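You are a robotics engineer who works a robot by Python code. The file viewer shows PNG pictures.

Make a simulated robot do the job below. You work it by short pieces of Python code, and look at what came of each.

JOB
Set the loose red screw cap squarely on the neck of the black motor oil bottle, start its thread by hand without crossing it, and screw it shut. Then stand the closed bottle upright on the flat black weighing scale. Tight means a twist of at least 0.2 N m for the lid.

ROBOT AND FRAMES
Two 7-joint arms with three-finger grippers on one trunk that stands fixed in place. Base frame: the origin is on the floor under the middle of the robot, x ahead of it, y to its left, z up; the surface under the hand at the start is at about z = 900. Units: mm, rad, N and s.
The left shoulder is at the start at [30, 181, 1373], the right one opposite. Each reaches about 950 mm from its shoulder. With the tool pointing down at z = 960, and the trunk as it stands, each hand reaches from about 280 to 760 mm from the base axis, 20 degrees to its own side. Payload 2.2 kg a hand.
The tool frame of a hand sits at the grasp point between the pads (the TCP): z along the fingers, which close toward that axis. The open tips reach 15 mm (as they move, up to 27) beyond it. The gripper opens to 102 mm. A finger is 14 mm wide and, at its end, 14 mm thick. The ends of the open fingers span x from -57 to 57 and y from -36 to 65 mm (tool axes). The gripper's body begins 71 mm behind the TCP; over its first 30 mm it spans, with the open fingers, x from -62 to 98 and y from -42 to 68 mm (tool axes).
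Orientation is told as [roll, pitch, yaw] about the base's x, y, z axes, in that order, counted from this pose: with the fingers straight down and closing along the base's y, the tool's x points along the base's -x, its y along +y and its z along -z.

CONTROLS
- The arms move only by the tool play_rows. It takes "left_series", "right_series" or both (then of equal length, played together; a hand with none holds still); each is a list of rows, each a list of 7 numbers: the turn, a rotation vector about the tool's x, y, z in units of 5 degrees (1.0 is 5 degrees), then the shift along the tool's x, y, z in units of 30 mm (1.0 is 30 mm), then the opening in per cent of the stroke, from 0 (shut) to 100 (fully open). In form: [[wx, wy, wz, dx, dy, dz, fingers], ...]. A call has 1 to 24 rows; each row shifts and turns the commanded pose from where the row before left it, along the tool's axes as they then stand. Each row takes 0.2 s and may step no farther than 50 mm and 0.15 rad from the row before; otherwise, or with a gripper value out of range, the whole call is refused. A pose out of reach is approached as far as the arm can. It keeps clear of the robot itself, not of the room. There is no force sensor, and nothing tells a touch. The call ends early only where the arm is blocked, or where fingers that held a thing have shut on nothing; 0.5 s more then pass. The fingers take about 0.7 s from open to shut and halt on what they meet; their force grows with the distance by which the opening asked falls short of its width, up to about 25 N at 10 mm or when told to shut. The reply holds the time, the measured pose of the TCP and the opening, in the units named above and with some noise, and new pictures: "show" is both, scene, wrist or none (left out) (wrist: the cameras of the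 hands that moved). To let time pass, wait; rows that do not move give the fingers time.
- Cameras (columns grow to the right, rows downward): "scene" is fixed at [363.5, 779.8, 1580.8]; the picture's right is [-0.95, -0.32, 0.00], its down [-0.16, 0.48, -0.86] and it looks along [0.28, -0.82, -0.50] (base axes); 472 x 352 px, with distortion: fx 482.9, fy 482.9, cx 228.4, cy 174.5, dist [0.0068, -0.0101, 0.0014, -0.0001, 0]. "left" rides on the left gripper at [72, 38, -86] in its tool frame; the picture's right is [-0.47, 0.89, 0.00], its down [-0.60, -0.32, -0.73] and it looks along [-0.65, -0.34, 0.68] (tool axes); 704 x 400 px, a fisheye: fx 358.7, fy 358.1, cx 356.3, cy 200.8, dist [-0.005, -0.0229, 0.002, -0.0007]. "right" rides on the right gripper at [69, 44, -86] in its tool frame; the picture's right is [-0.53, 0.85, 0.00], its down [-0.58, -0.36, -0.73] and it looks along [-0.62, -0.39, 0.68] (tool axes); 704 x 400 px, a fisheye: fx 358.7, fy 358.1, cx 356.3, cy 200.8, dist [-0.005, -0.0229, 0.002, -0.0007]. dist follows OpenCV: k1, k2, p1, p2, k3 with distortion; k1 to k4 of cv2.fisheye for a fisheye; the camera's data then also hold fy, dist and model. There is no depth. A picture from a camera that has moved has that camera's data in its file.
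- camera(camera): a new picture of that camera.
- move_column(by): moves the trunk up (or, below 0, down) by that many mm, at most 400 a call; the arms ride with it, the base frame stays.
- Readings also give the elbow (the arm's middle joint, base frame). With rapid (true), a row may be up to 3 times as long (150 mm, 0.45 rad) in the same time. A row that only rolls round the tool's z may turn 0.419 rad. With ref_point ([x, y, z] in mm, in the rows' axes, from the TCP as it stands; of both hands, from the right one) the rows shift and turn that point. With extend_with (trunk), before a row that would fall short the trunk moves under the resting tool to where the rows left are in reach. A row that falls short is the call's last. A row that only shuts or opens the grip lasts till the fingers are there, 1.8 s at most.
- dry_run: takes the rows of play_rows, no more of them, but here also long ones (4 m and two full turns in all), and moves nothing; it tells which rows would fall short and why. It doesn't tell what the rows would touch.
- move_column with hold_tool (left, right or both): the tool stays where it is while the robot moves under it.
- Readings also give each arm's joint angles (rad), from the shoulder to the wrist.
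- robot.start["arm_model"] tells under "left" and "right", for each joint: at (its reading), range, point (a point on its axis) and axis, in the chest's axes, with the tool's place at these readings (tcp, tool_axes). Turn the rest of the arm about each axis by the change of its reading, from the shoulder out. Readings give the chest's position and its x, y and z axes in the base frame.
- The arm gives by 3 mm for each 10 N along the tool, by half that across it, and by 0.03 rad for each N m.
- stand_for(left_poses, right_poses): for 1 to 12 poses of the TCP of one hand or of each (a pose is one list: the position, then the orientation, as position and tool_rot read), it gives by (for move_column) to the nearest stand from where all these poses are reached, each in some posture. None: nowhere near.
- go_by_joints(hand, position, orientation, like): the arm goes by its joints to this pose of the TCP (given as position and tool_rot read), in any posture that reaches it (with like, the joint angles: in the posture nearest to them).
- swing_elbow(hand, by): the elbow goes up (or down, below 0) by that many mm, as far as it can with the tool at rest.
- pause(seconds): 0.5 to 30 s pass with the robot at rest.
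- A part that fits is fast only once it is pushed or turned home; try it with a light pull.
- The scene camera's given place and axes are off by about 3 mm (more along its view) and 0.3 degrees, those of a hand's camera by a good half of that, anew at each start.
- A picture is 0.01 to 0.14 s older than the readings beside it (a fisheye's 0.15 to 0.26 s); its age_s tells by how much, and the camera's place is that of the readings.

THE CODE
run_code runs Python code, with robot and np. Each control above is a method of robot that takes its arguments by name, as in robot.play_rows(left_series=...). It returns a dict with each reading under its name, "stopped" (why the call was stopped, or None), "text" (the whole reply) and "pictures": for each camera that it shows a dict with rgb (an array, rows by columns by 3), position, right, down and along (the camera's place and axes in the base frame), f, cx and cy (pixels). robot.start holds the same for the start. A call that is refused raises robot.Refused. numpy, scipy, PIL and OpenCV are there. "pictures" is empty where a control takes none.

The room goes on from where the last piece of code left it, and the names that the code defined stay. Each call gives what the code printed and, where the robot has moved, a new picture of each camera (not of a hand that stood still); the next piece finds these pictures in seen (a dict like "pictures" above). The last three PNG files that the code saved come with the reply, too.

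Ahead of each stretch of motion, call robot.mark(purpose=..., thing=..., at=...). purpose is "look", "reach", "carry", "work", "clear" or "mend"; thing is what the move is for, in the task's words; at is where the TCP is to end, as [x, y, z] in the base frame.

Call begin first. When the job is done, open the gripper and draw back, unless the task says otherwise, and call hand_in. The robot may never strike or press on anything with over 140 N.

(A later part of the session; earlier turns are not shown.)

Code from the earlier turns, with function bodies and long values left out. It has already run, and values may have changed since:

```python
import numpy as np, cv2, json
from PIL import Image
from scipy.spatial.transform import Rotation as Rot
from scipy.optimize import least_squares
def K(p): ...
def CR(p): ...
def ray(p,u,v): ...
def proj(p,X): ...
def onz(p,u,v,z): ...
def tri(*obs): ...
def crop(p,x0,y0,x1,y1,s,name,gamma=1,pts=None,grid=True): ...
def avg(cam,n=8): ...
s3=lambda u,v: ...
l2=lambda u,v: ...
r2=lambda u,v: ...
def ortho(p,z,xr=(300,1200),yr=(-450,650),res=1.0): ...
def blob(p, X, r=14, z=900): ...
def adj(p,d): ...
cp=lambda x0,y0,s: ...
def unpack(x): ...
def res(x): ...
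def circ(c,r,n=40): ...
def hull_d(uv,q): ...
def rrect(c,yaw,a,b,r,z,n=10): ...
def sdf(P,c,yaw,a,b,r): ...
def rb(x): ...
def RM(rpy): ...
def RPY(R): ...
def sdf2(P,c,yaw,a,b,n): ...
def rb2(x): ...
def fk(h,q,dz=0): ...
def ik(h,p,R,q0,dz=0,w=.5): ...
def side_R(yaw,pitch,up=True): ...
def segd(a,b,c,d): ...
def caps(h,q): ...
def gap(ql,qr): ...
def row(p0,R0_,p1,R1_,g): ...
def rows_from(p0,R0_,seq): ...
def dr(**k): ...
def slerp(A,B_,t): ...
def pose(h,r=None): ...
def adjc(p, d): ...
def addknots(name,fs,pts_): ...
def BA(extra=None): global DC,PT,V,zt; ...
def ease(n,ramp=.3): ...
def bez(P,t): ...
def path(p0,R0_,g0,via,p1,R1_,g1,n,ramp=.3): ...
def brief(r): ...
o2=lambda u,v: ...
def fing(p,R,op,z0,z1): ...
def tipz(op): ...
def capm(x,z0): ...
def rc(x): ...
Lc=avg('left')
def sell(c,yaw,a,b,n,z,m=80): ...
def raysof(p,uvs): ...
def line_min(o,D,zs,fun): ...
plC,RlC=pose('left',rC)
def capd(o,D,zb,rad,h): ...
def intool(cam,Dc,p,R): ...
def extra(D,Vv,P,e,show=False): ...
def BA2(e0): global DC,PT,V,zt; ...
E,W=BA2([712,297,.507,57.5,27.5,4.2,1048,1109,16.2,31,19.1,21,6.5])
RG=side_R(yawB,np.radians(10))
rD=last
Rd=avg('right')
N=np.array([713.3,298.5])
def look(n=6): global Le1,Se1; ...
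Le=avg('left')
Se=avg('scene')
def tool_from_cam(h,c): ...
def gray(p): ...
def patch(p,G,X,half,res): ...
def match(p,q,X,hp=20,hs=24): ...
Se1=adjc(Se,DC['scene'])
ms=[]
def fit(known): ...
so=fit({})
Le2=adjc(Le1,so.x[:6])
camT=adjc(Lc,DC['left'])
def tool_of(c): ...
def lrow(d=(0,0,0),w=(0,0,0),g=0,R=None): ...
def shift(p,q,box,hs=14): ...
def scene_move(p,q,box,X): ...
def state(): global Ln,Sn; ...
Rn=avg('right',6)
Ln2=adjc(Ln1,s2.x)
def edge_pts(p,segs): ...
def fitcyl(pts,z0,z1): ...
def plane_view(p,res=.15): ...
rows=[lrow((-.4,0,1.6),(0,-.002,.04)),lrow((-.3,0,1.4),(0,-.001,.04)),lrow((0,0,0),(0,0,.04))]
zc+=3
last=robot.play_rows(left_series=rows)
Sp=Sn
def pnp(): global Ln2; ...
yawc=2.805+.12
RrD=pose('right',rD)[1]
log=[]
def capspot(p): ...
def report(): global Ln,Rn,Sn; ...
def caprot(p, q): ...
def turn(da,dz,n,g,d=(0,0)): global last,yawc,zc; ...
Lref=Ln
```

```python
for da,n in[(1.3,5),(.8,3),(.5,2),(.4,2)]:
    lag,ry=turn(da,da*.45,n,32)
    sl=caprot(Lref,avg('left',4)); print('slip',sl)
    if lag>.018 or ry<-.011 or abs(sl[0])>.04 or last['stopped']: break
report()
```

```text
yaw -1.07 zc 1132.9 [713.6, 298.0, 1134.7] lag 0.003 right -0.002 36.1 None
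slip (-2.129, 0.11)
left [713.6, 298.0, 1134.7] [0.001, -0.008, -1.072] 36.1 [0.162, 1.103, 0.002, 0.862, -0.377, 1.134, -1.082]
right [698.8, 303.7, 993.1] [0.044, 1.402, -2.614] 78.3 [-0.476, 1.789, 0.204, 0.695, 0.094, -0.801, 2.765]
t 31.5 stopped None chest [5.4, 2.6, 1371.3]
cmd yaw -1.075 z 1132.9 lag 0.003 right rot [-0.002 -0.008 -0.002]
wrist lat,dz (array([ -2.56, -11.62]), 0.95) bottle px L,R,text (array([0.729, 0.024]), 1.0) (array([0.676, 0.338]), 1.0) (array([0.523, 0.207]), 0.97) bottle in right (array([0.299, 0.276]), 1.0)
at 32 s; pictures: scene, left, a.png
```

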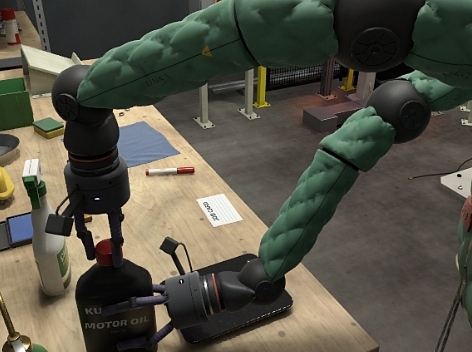

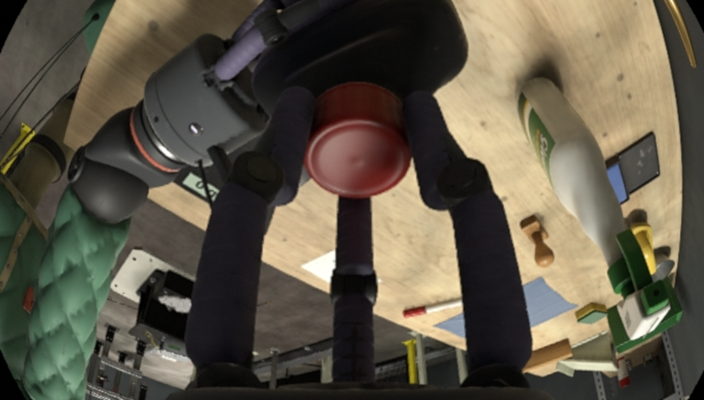

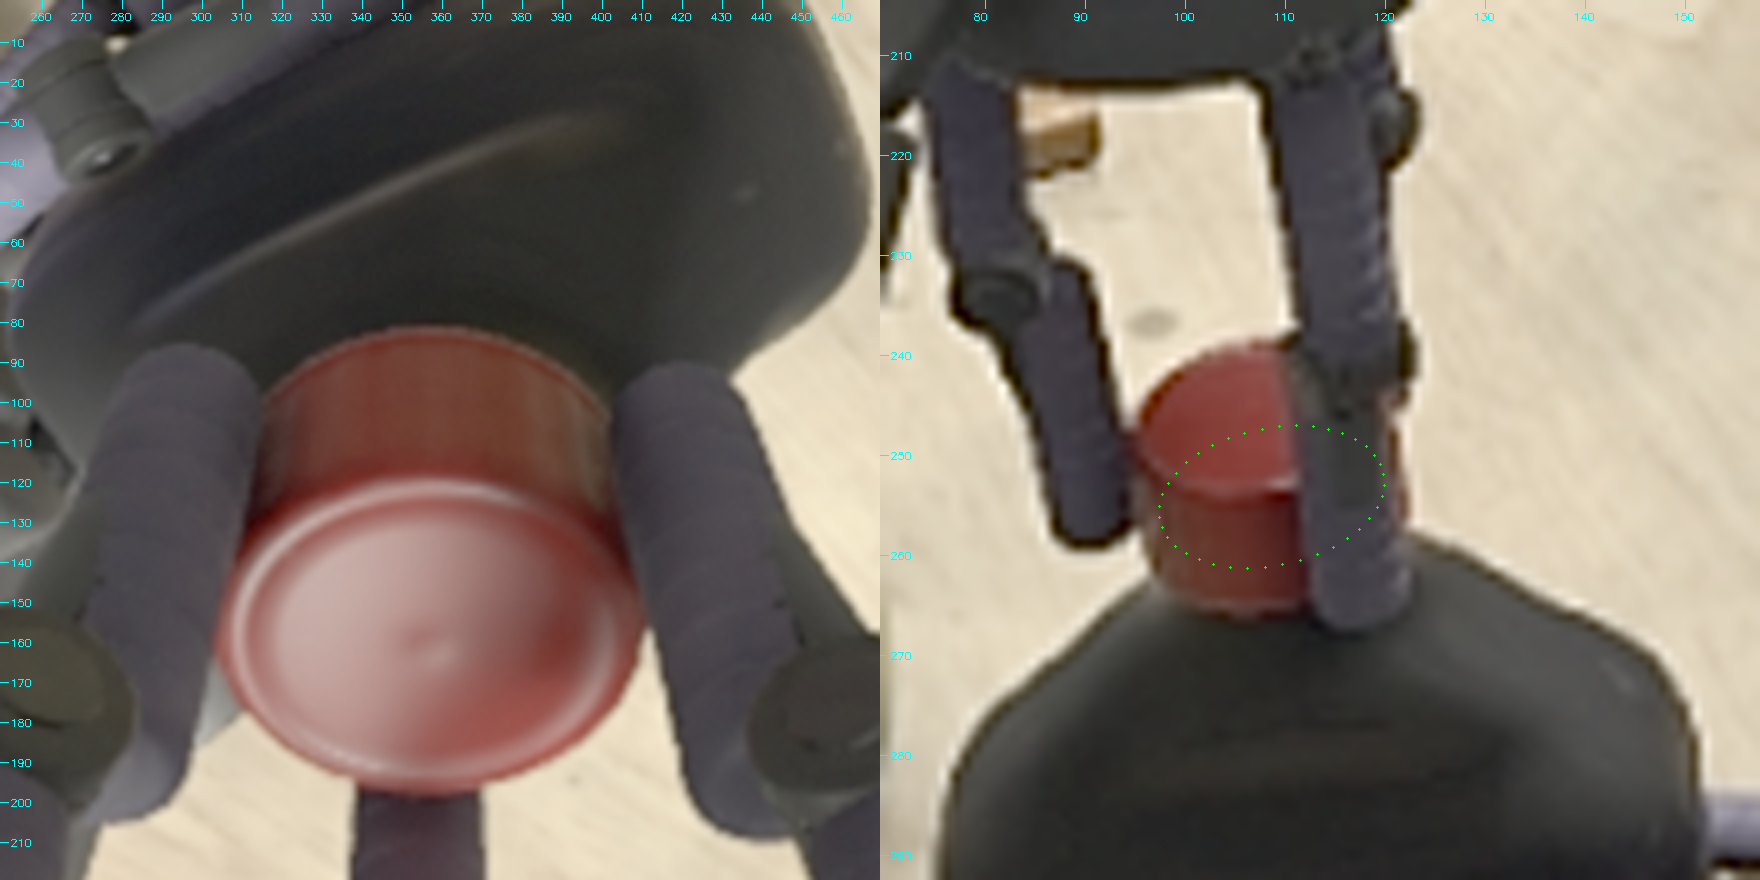

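```python
for da,n in[(.75,3),(.5,2),(.5,2)]:
    lag,ry=turn(da,da*.6,n,32)
    sl=caprot(Lref,avg('left',4)); print('slip',sl)
    if lag>.016 or ry<-.010 or (abs(sl[0])>.04 and sl[1]>.3) or last['stopped']: break
report()
```

```text
yaw -1.82 zc 1132.5 [713.2, 297.9, 1134.2] lag 0.015 right -0.011 36.1 None
slip (-0.009, 0.13)
left [713.2, 297.9, 1134.2] [0.007, -0.003, -1.81] 36.1 [0.162, 1.101, -0.002, 0.876, -0.379, 1.126, -1.815]
right [698.5, 304.1, 993.6] [0.048, 1.402, -2.62] 78.3 [-0.48, 1.792, 0.204, 0.691, 0.113, -0.806, 2.754]
t 32.7 stopped None chest [5.4, 2.7, 1371.3]
cmd yaw -1.825 z 1132.5 lag 0.015 right rot [-0.002 -0.008 -0.011]
wrist lat,dz (array([ -3.54, -12.26]), 0.95) bottle px L,R,text (array([ 0.743, -0.001]), 1.0) (array([0.788, 0.278]), 1.0) (array([0.412, 0.011]), 0.97) bottle in right (array([0.286, 0.269]), 1.0)
at 33 s; pictures: scene, left, a.png
```

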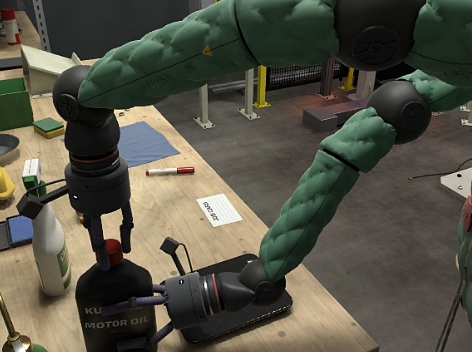

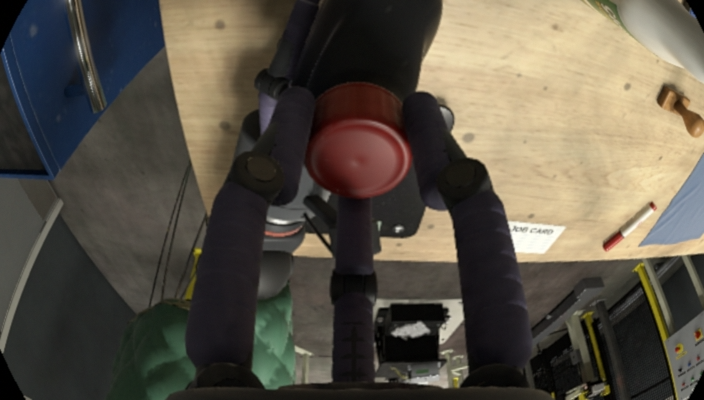

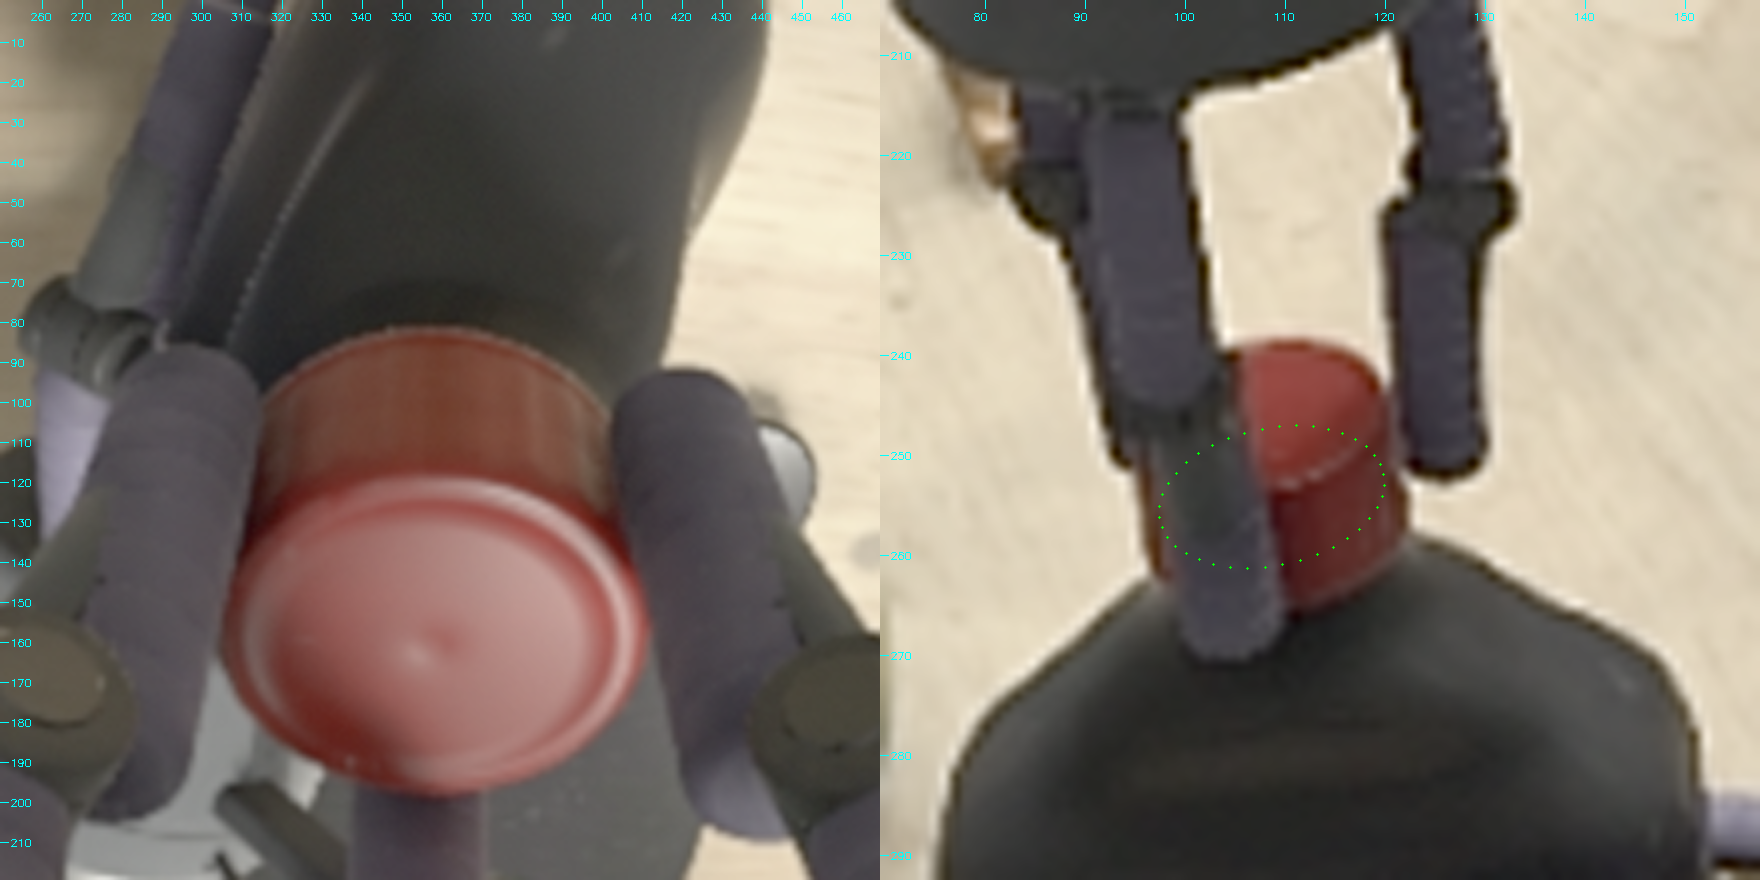

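```python
Lp=Ln
turn(.08,0,2,0); report(); print('slip',caprot(Lp,Ln))
Image.fromarray(np.hstack([crop(q,295,70,425,205,6,None,.8) for q in(Lp,Ln)])).save('b.png')
```

```text
yaw -1.91 zc 1132.5 [712.7, 298.9, 1134.2] lag 0.014 right -0.010 36.1 None
left [712.7, 298.9, 1134.2] [0.005, -0.005, -1.891] 36.1 [0.162, 1.108, -0.007, 0.867, -0.377, 1.133, -1.902]
right [698.6, 304.0, 993.5] [0.041, 1.398, -2.625] 78.3 [-0.48, 1.791, 0.204, 0.693, 0.113, -0.803, 2.754]
t 34.2 stopped None chest [5.4, 2.6, 1371.3]
cmd yaw -1.905 z 1132.5 lag 0.014 right rot [-0.003 -0.004 -0.01 ]
wrist lat,dz (array([ -2.31, -12.13]), 0.95) bottle px L,R,text (array([ 0.711, -0.188]), 1.0) (array([0.636, 0.353]), 0.99) (array([ 0.342, -0.011]), 0.98) bottle in right (array([0.294, 0.283]), 1.0)
slip (0.017, 0.92)
at 34 s; pictures: scene, left, a.png, b.png
```

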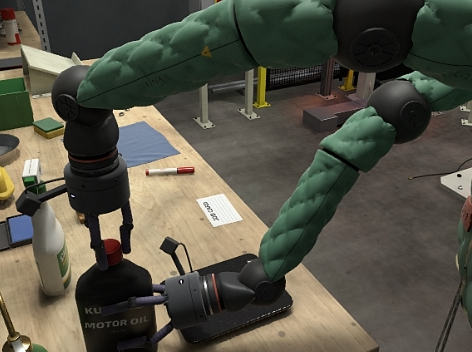

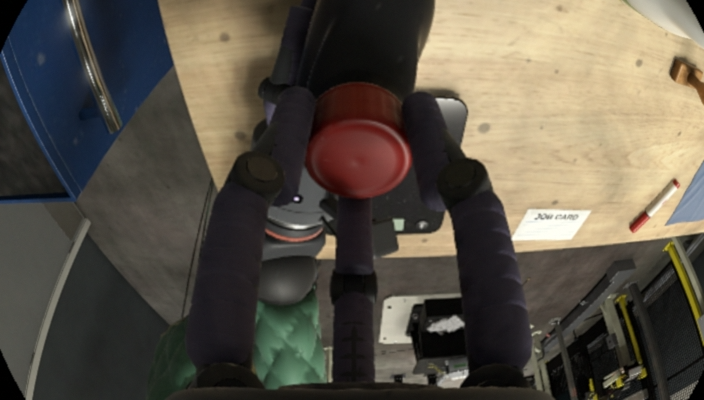

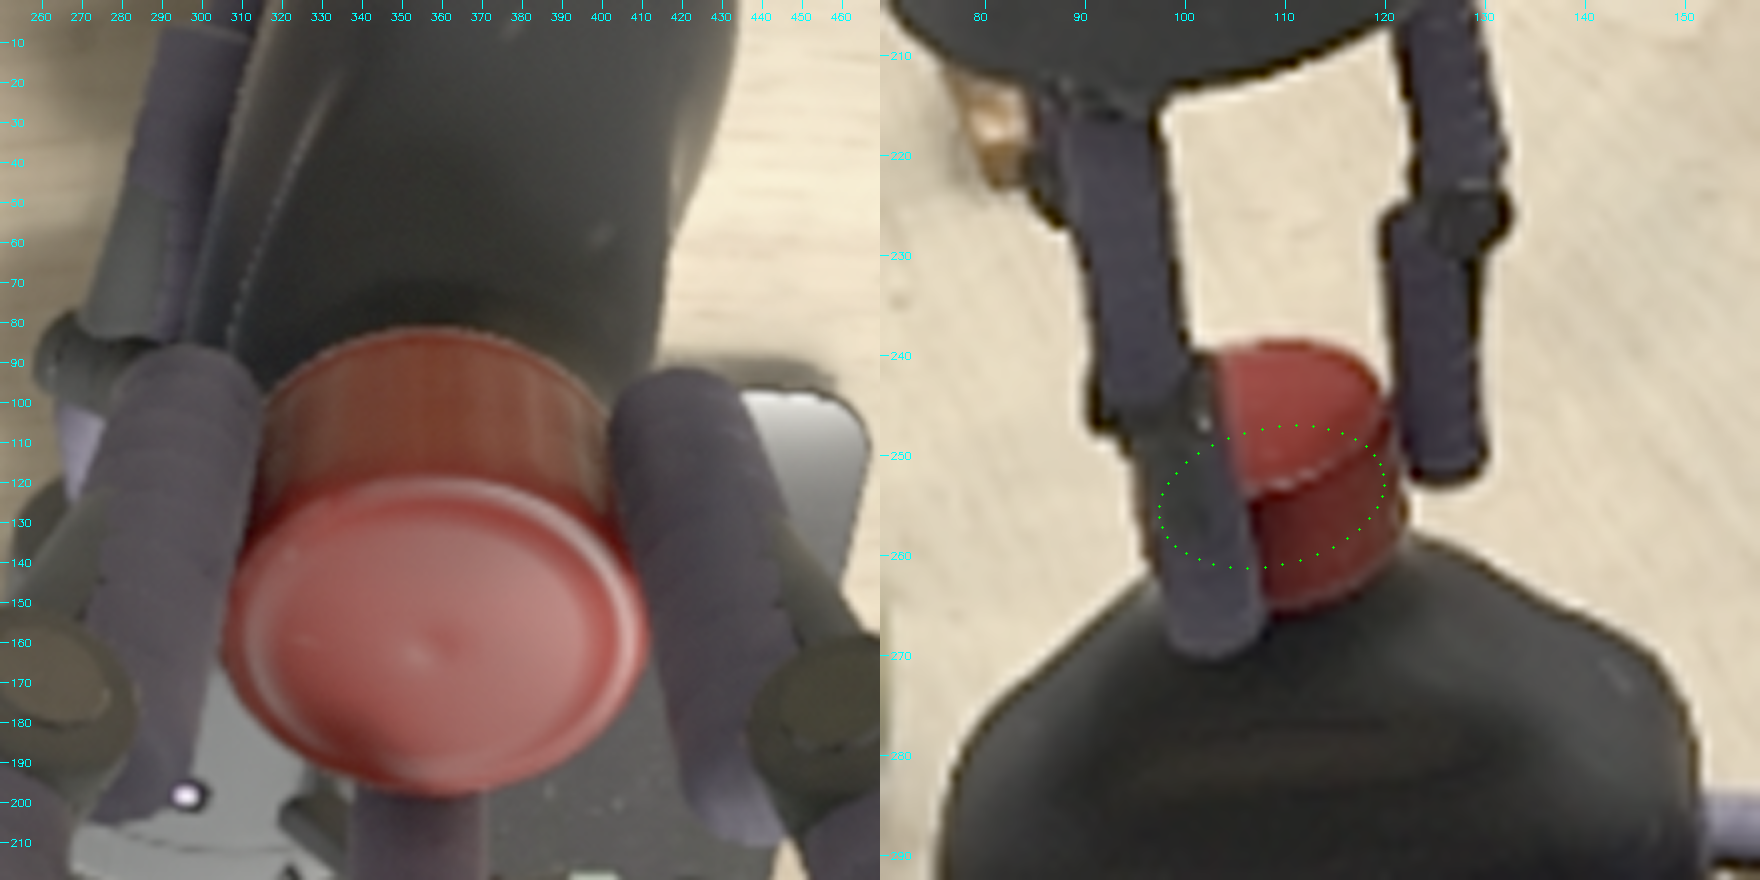

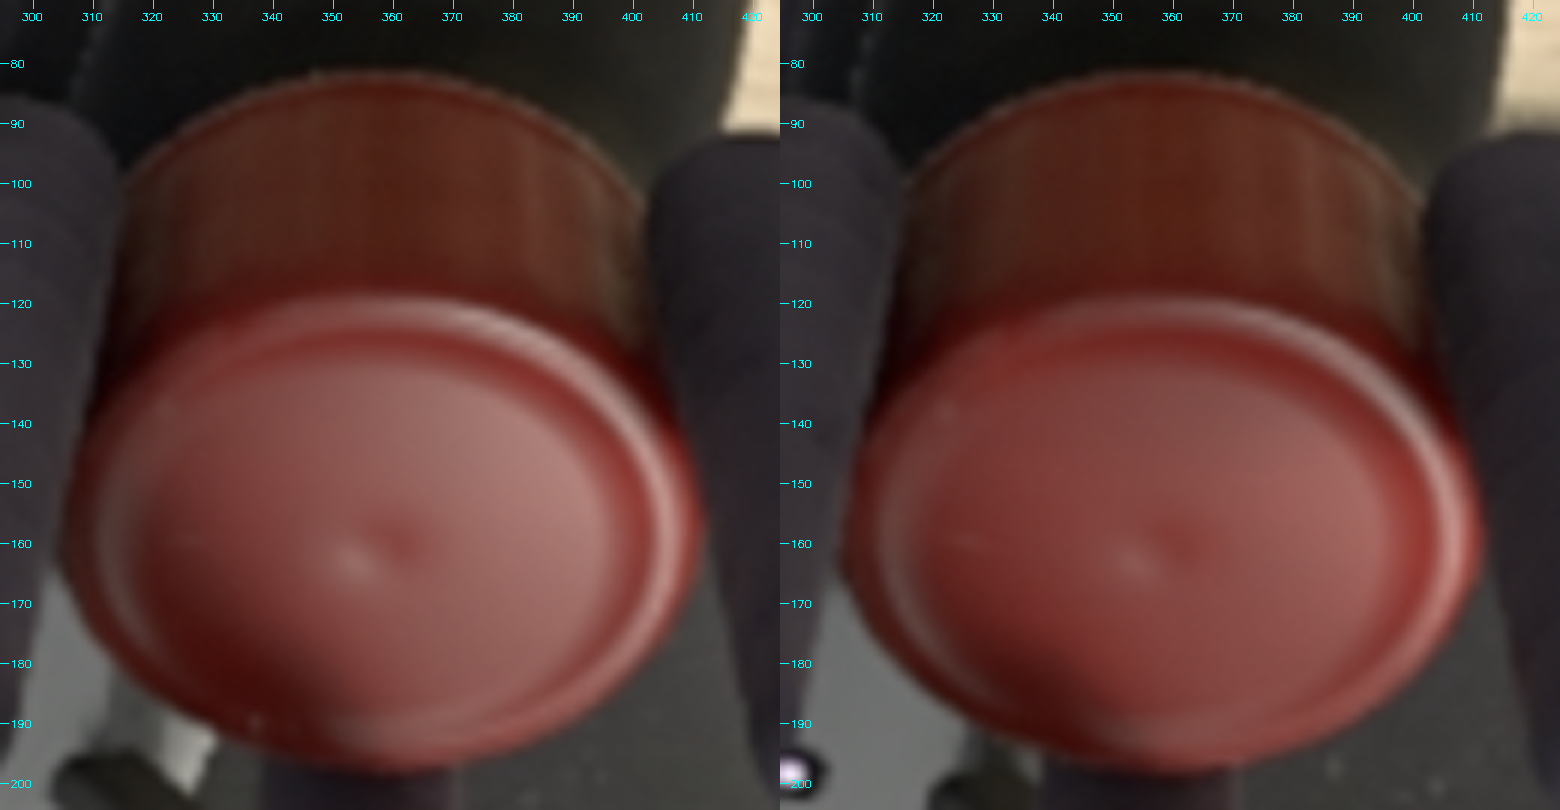

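```python
Lp=Ln
for i in range(2):
    lag,ry=turn(.15,.05,2,0)
    if lag>.021 or ry<-.017 or last['stopped']: break
report(); print('slip',caprot(Lp,Ln))
Image.fromarray(np.hstack([crop(q,295,70,425,205,6,None,.8) for q in(Lp,Ln)])).save('b.png')
```

```text
yaw -2.06 zc 1132.4 [712.4, 298.6, 1134.1] lag 0.026 right -0.023 36.1 None
left [712.4, 298.6, 1134.1] [0.009, -0.001, -2.029] 36.1 [0.161, 1.101, -0.003, 0.878, -0.38, 1.124, -2.033]
right [698.4, 303.8, 993.6] [0.029, 1.398, -2.65] 78.3 [-0.485, 1.792, 0.202, 0.691, 0.133, -0.808, 2.747]
t 35.2 stopped None chest [5.3, 2.6, 1371.3]
cmd yaw -2.055 z 1132.4 lag 0.026 right rot [-0.001 -0.003 -0.023]
wrist lat,dz (array([ -3.8 , -12.49]), 0.95) bottle px L,R,text (array([ 0.953, -0.163]), 0.99) (array([0.988, 0.35 ]), 0.99) (array([ 0.355, -0.201]), 0.93) bottle in right (array([0.251, 0.599]), 0.99)
slip (-0.035, 0.78)
at 35 s; pictures: scene, left, a.png, b.png
```

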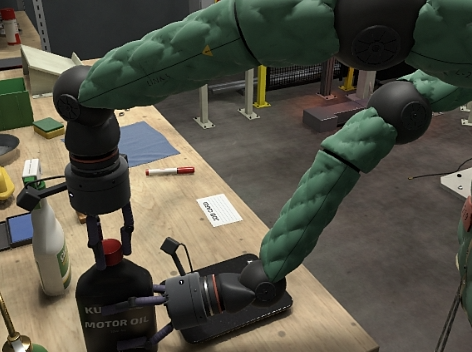

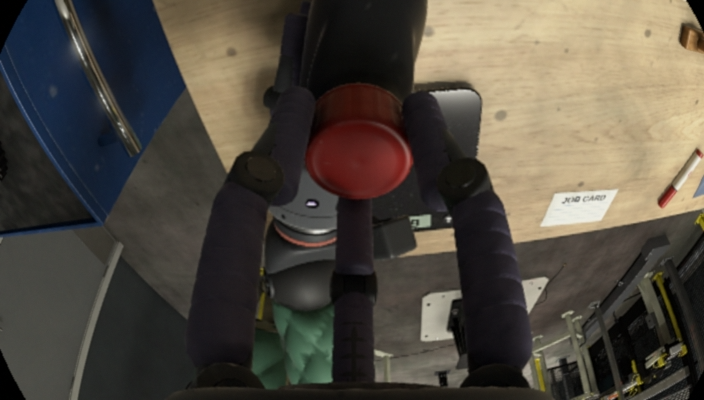

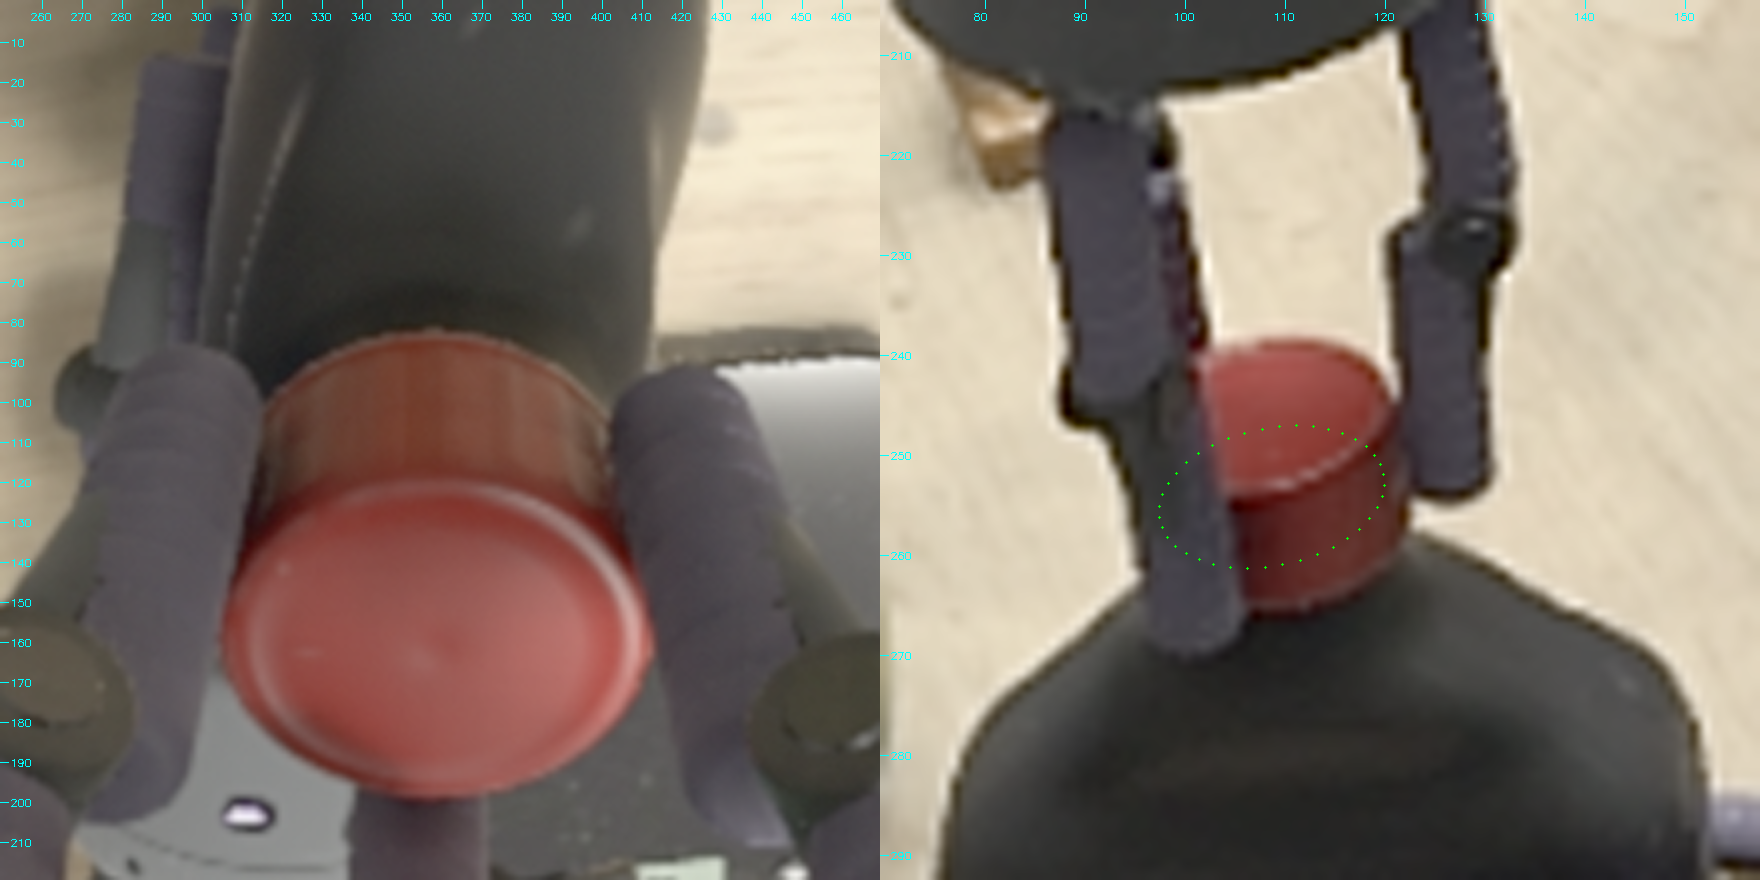

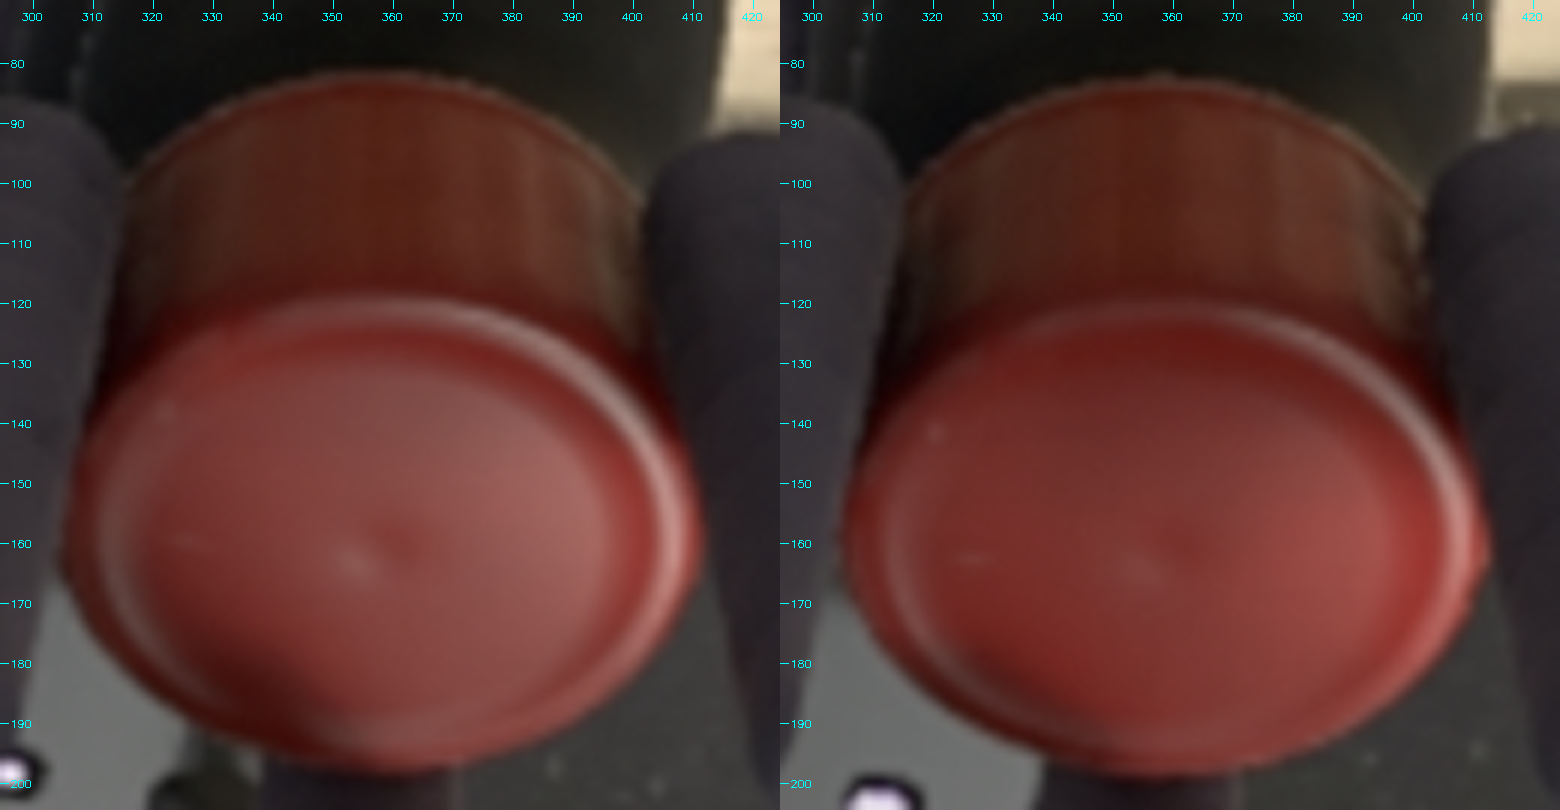

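```python
Lp,Sp=Ln,Sn
robot.mark(purpose='work',thing='red screw cap',at=[712.6,298.4,1136.])
turn(-.035,-5.7,2,0); report()
print('cap in hand px',shift(Lp,Ln,(300,150,415,205),6),'bottle in left cam px',shift(Lp,Ln,(295,12,435,75),8))
print('scene cap lat,dz',scene_move(Sp,Sn,(106,234,120,268),np.array([713.,298,1120])),'bottle',scene_move(Sp,Sn,(124,256,156,284),np.array([680.,280,1070])),scene_move(Sp,Sn,(72,264,94,296),np.array([745.,315,1070])))
```

```text
yaw -2.02 zc 1138.1 [713.1, 297.5, 1137.3] lag 0.003 right -0.008 35.4 None
left [713.1, 297.5, 1137.3] [0.011, 0.001, -2.017] 35.4 [0.161, 1.096, -0.002, 0.88, -0.38, 1.124, -2.021]
right [698.7, 303.7, 996.3] [0.036, 1.403, -2.628] 78.3 [-0.48, 1.784, 0.206, 0.698, 0.105, -0.806, 2.761]
t 36.0 stopped None chest [5.3, 2.6, 1371.3]
cmd yaw -2.020 z 1138.1 lag 0.003 right rot [-0.    -0.008 -0.008]
wrist lat,dz (array([-4.13, -9.94]), 0.96) bottle px L,R,text (array([ 0.523, -1.186]), 1.0) (array([ 0.631, -0.635]), 0.99) (array([ 0.021, -1.116]), 0.95) bottle in right (array([0.256, 0.608]), 0.99)
cap in hand px (array([-0.007,  0.049]), 0.95) bottle in left cam px (array([-0.524, -0.956]), 1.0)
scene cap lat,dz (array([0.18, 2.08]), 0.99) bottle (array([0.62, 2.53]), 1.0) (array([0.4 , 2.07]), 1.0)
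at 36 s; pictures: scene, a.png
```

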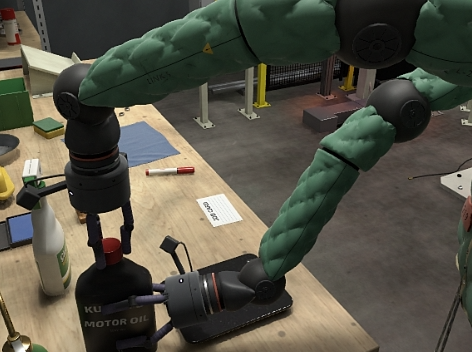

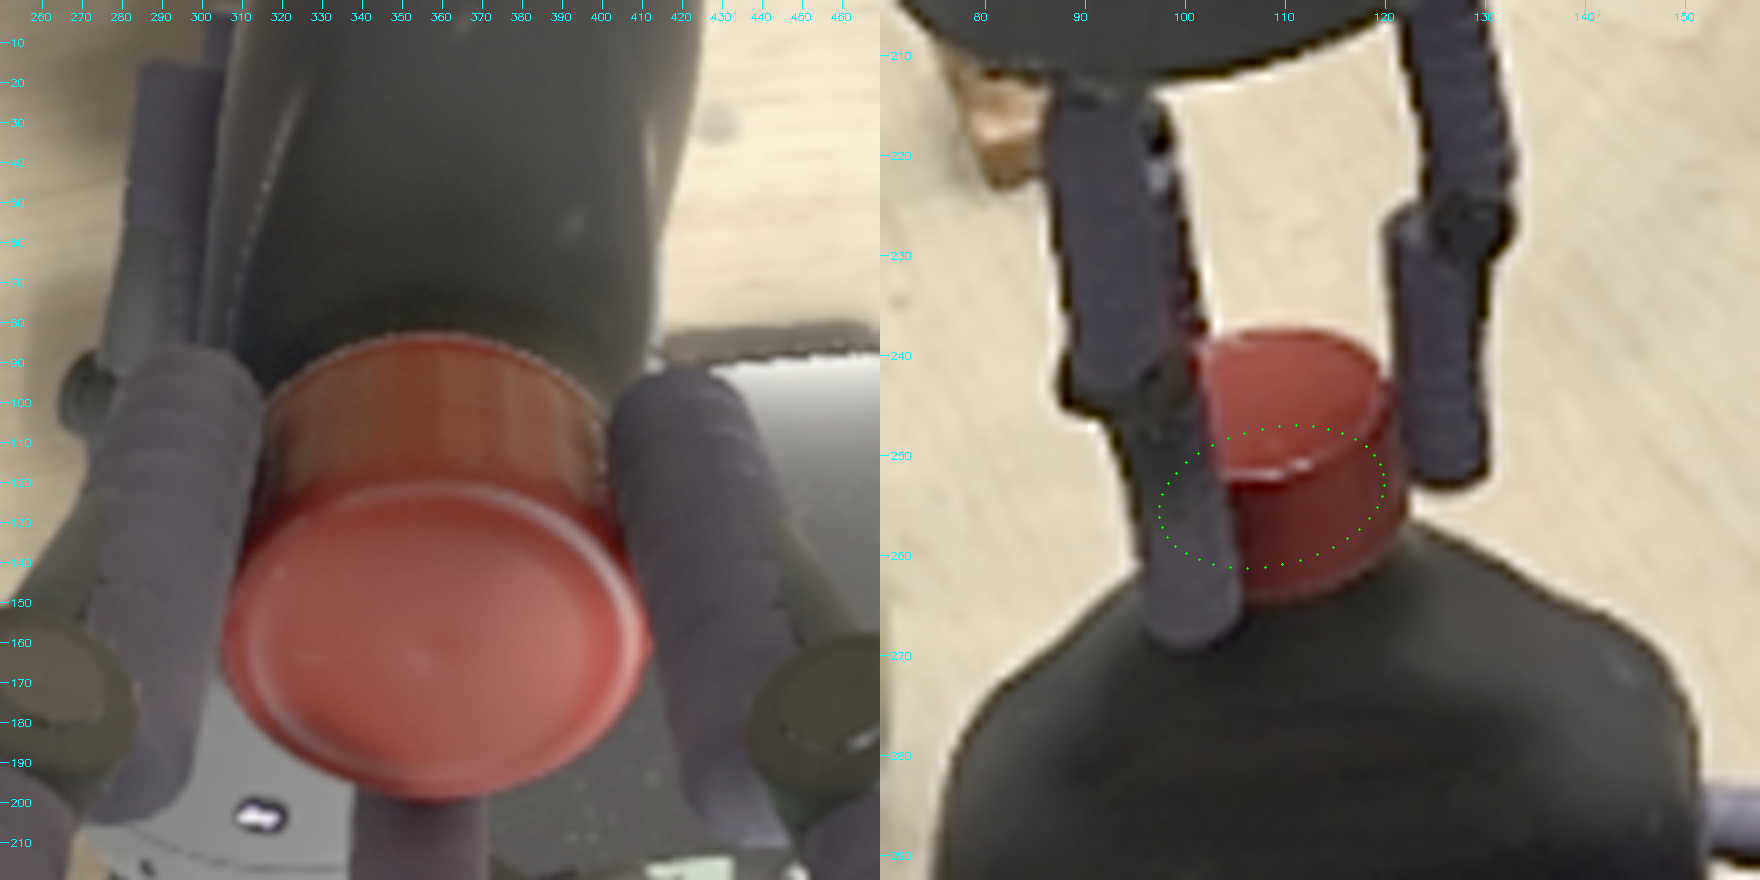

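```python
pl0,Rl0=pose('left'); pUp=np.array([690,345,1250.])
robot.mark(purpose='clear',thing='red screw cap',at=pUp.tolist())
seqL=[(pl0,Rl0,56)]+path(pl0,Rl0,56,[pl0+[0,0,70],pl0+[0,0,80]],pUp,Rl0,100,8,.35)
last=robot.play_rows(left_series=rows_from(pl0,Rl0,seqL)); brief(last)
Lf=adjc(avg('left'),DC['left']); Sf=adjc(avg('scene'),DC['scene'])
Pc=np.r_[circ([712.6,298.3,1102.6],19.2),circ([712.6,298.3,1124.5],18.8)]
u,v=proj(Lf,[712.6,298.3,1115])[0].astype(int); print(u,v); v=max(v,55)
Image.fromarray(np.hstack([crop(Lf,u-55,v-55,u+55,v+55,8,None,.55,proj(Lf,Pc)),crop(Sf,82,225,137,280,16,None,.55,proj(Sf,Pc))])).save('a.png')
Image.fromarray((255*(ortho(V['S'],917.7,(420,760),(-110,290),.5)/255.)**.5).astype(np.uint8)).save('b.png')
```

```text
left [688.5, 344.9, 1249.9] [0.012, -0.002, -2.016] 99.4 [0.175, 0.915, -0.045, 0.944, -0.354, 1.271, -2.1]
right [700.5, 303.8, 993.5] [0.007, 1.399, -2.65] 78.3 [-0.475, 1.784, 0.206, 0.698, 0.093, -0.799, 2.773]
t 38.6 stopped None chest [5.2, 2.9, 1371.3]
434 48
at 39 s; pictures: scene, left, a.png, b.png
```

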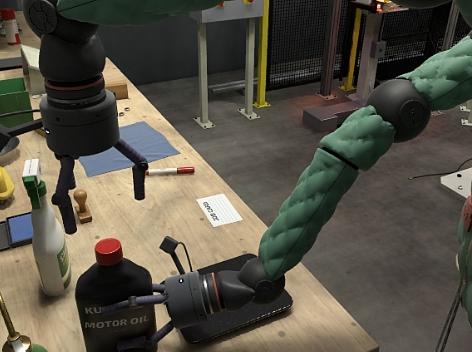

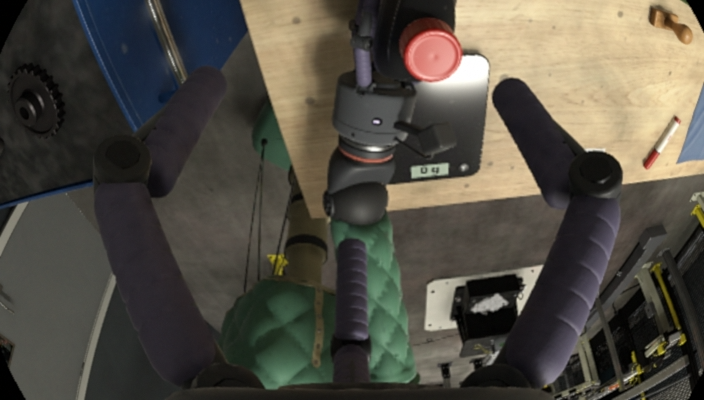

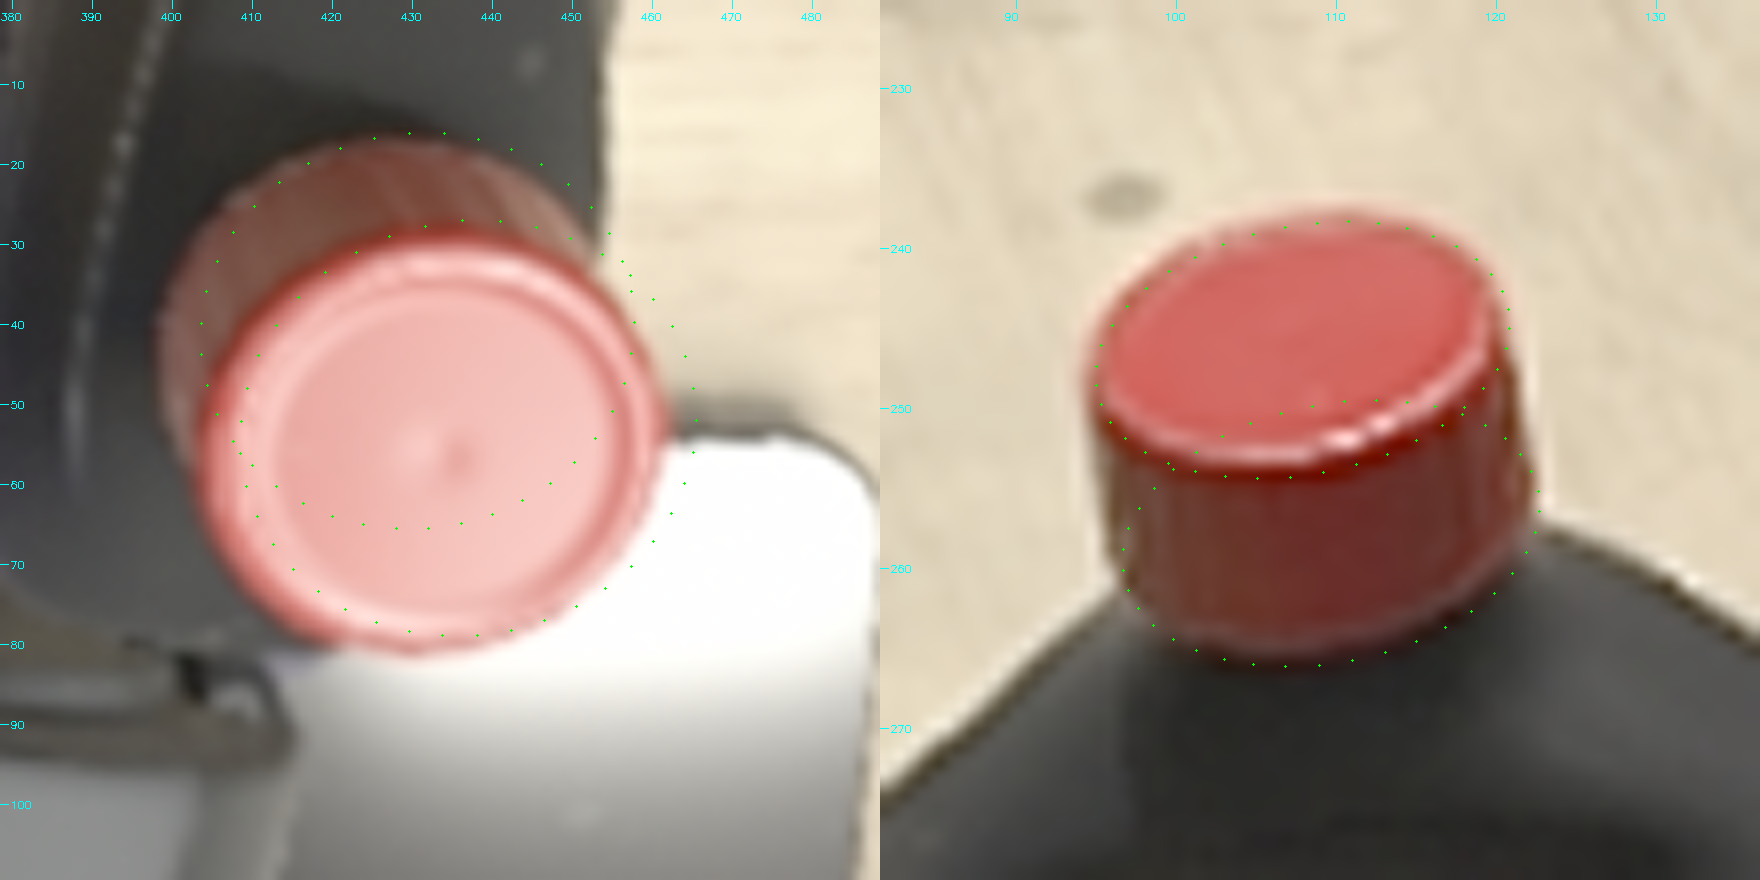

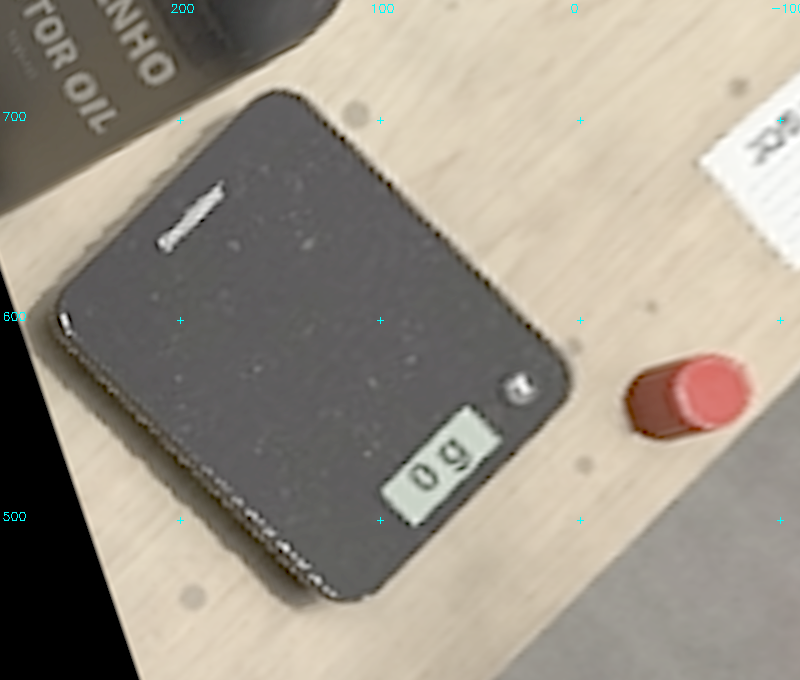

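```python
pr0=np.array([699.5,303.7,993.4]); Rr0=Rot.from_matrix([pose('right')[1],RrD,RG]).mean().as_matrix()
dv=np.array([594-713.3,140-298.5,17.6]); pS=pr0+dv
seqR=path(pr0,Rr0,0,[pr0+[0,0,62],pS+[0,0,42]],pS+[0,0,3],Rr0,0,13,.35)+[(pS+[0,0,1.2],Rr0,0),(pS,Rr0,0)]
for p,_,_ in seqR: print((p-pr0).round(),end=' ')
rowsR=rows_from(pr0,Rr0,seqR)
pB=pS-95*Rr0[:,2]+[0,0,10]
d=dr(right_series=rows_from(pr0,Rr0,seqR+[(pB,Rr0,100)])); print(d)
if d.startswith('every'):
    robot.mark(purpose='carry',thing='closed motor oil bottle',at=pS.tolist())
    last=robot.play_rows(right_series=rowsR); brief(last); print(pS,Rot.from_matrix(pose('right')[1]@Rr0.T).as_rotvec())
    Rg=avg('right',4); print('bottle in hand',shift(Rd,Rg,(280,230,430,320),10))
    Lg=adjc(avg('left',4),DC['left']); Sg=adjc(avg('scene'),DC['scene'])
    Pm=np.vstack([sell(np.array([594,140.]),*E[2:6],z) for z in(919.5,1067.5)])
    crop(Sg,140,130,330,352,5,'a.png',.55,proj(Sg,Pm)); crop(Lg,330,20,560,260,4,'b.png',.6)
```

```text
[-0. -0.  2.] [-1. -1.  9.] [-6. -8. 22.] [-18. -24.  34.] [-33. -44.  42.] [-49. -65.  47.] [-65. -86.  48.] [ -81. -107.   48.] [ -96. -128.   44.] [-109. -145.   38.] [-117. -156.   29.] [-119. -158.   22.] [-119. -158.   21.] [-119. -158.   19.] [-119. -158.   18.] every row is in reach
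left [688.1, 345.0, 1250.0] [0.011, -0.002, -2.016] 99.4 [0.176, 0.916, -0.045, 0.941, -0.354, 1.272, -2.101]
right [580.7, 144.8, 1011.6] [0.013, 1.396, -2.645] 78.3 [-0.274, 1.23, 0.634, 1.346, -0.127, -1.316, 2.805]
t 42.9 stopped None chest [5.8, 2.0, 1372.6]
[ 580.2  145.2 1011. ] [-0.001  0.    -0.001]
bottle in hand (array([0.333, 0.896]), 0.87)
at 43 s; pictures: scene, right, a.png, b.png
```

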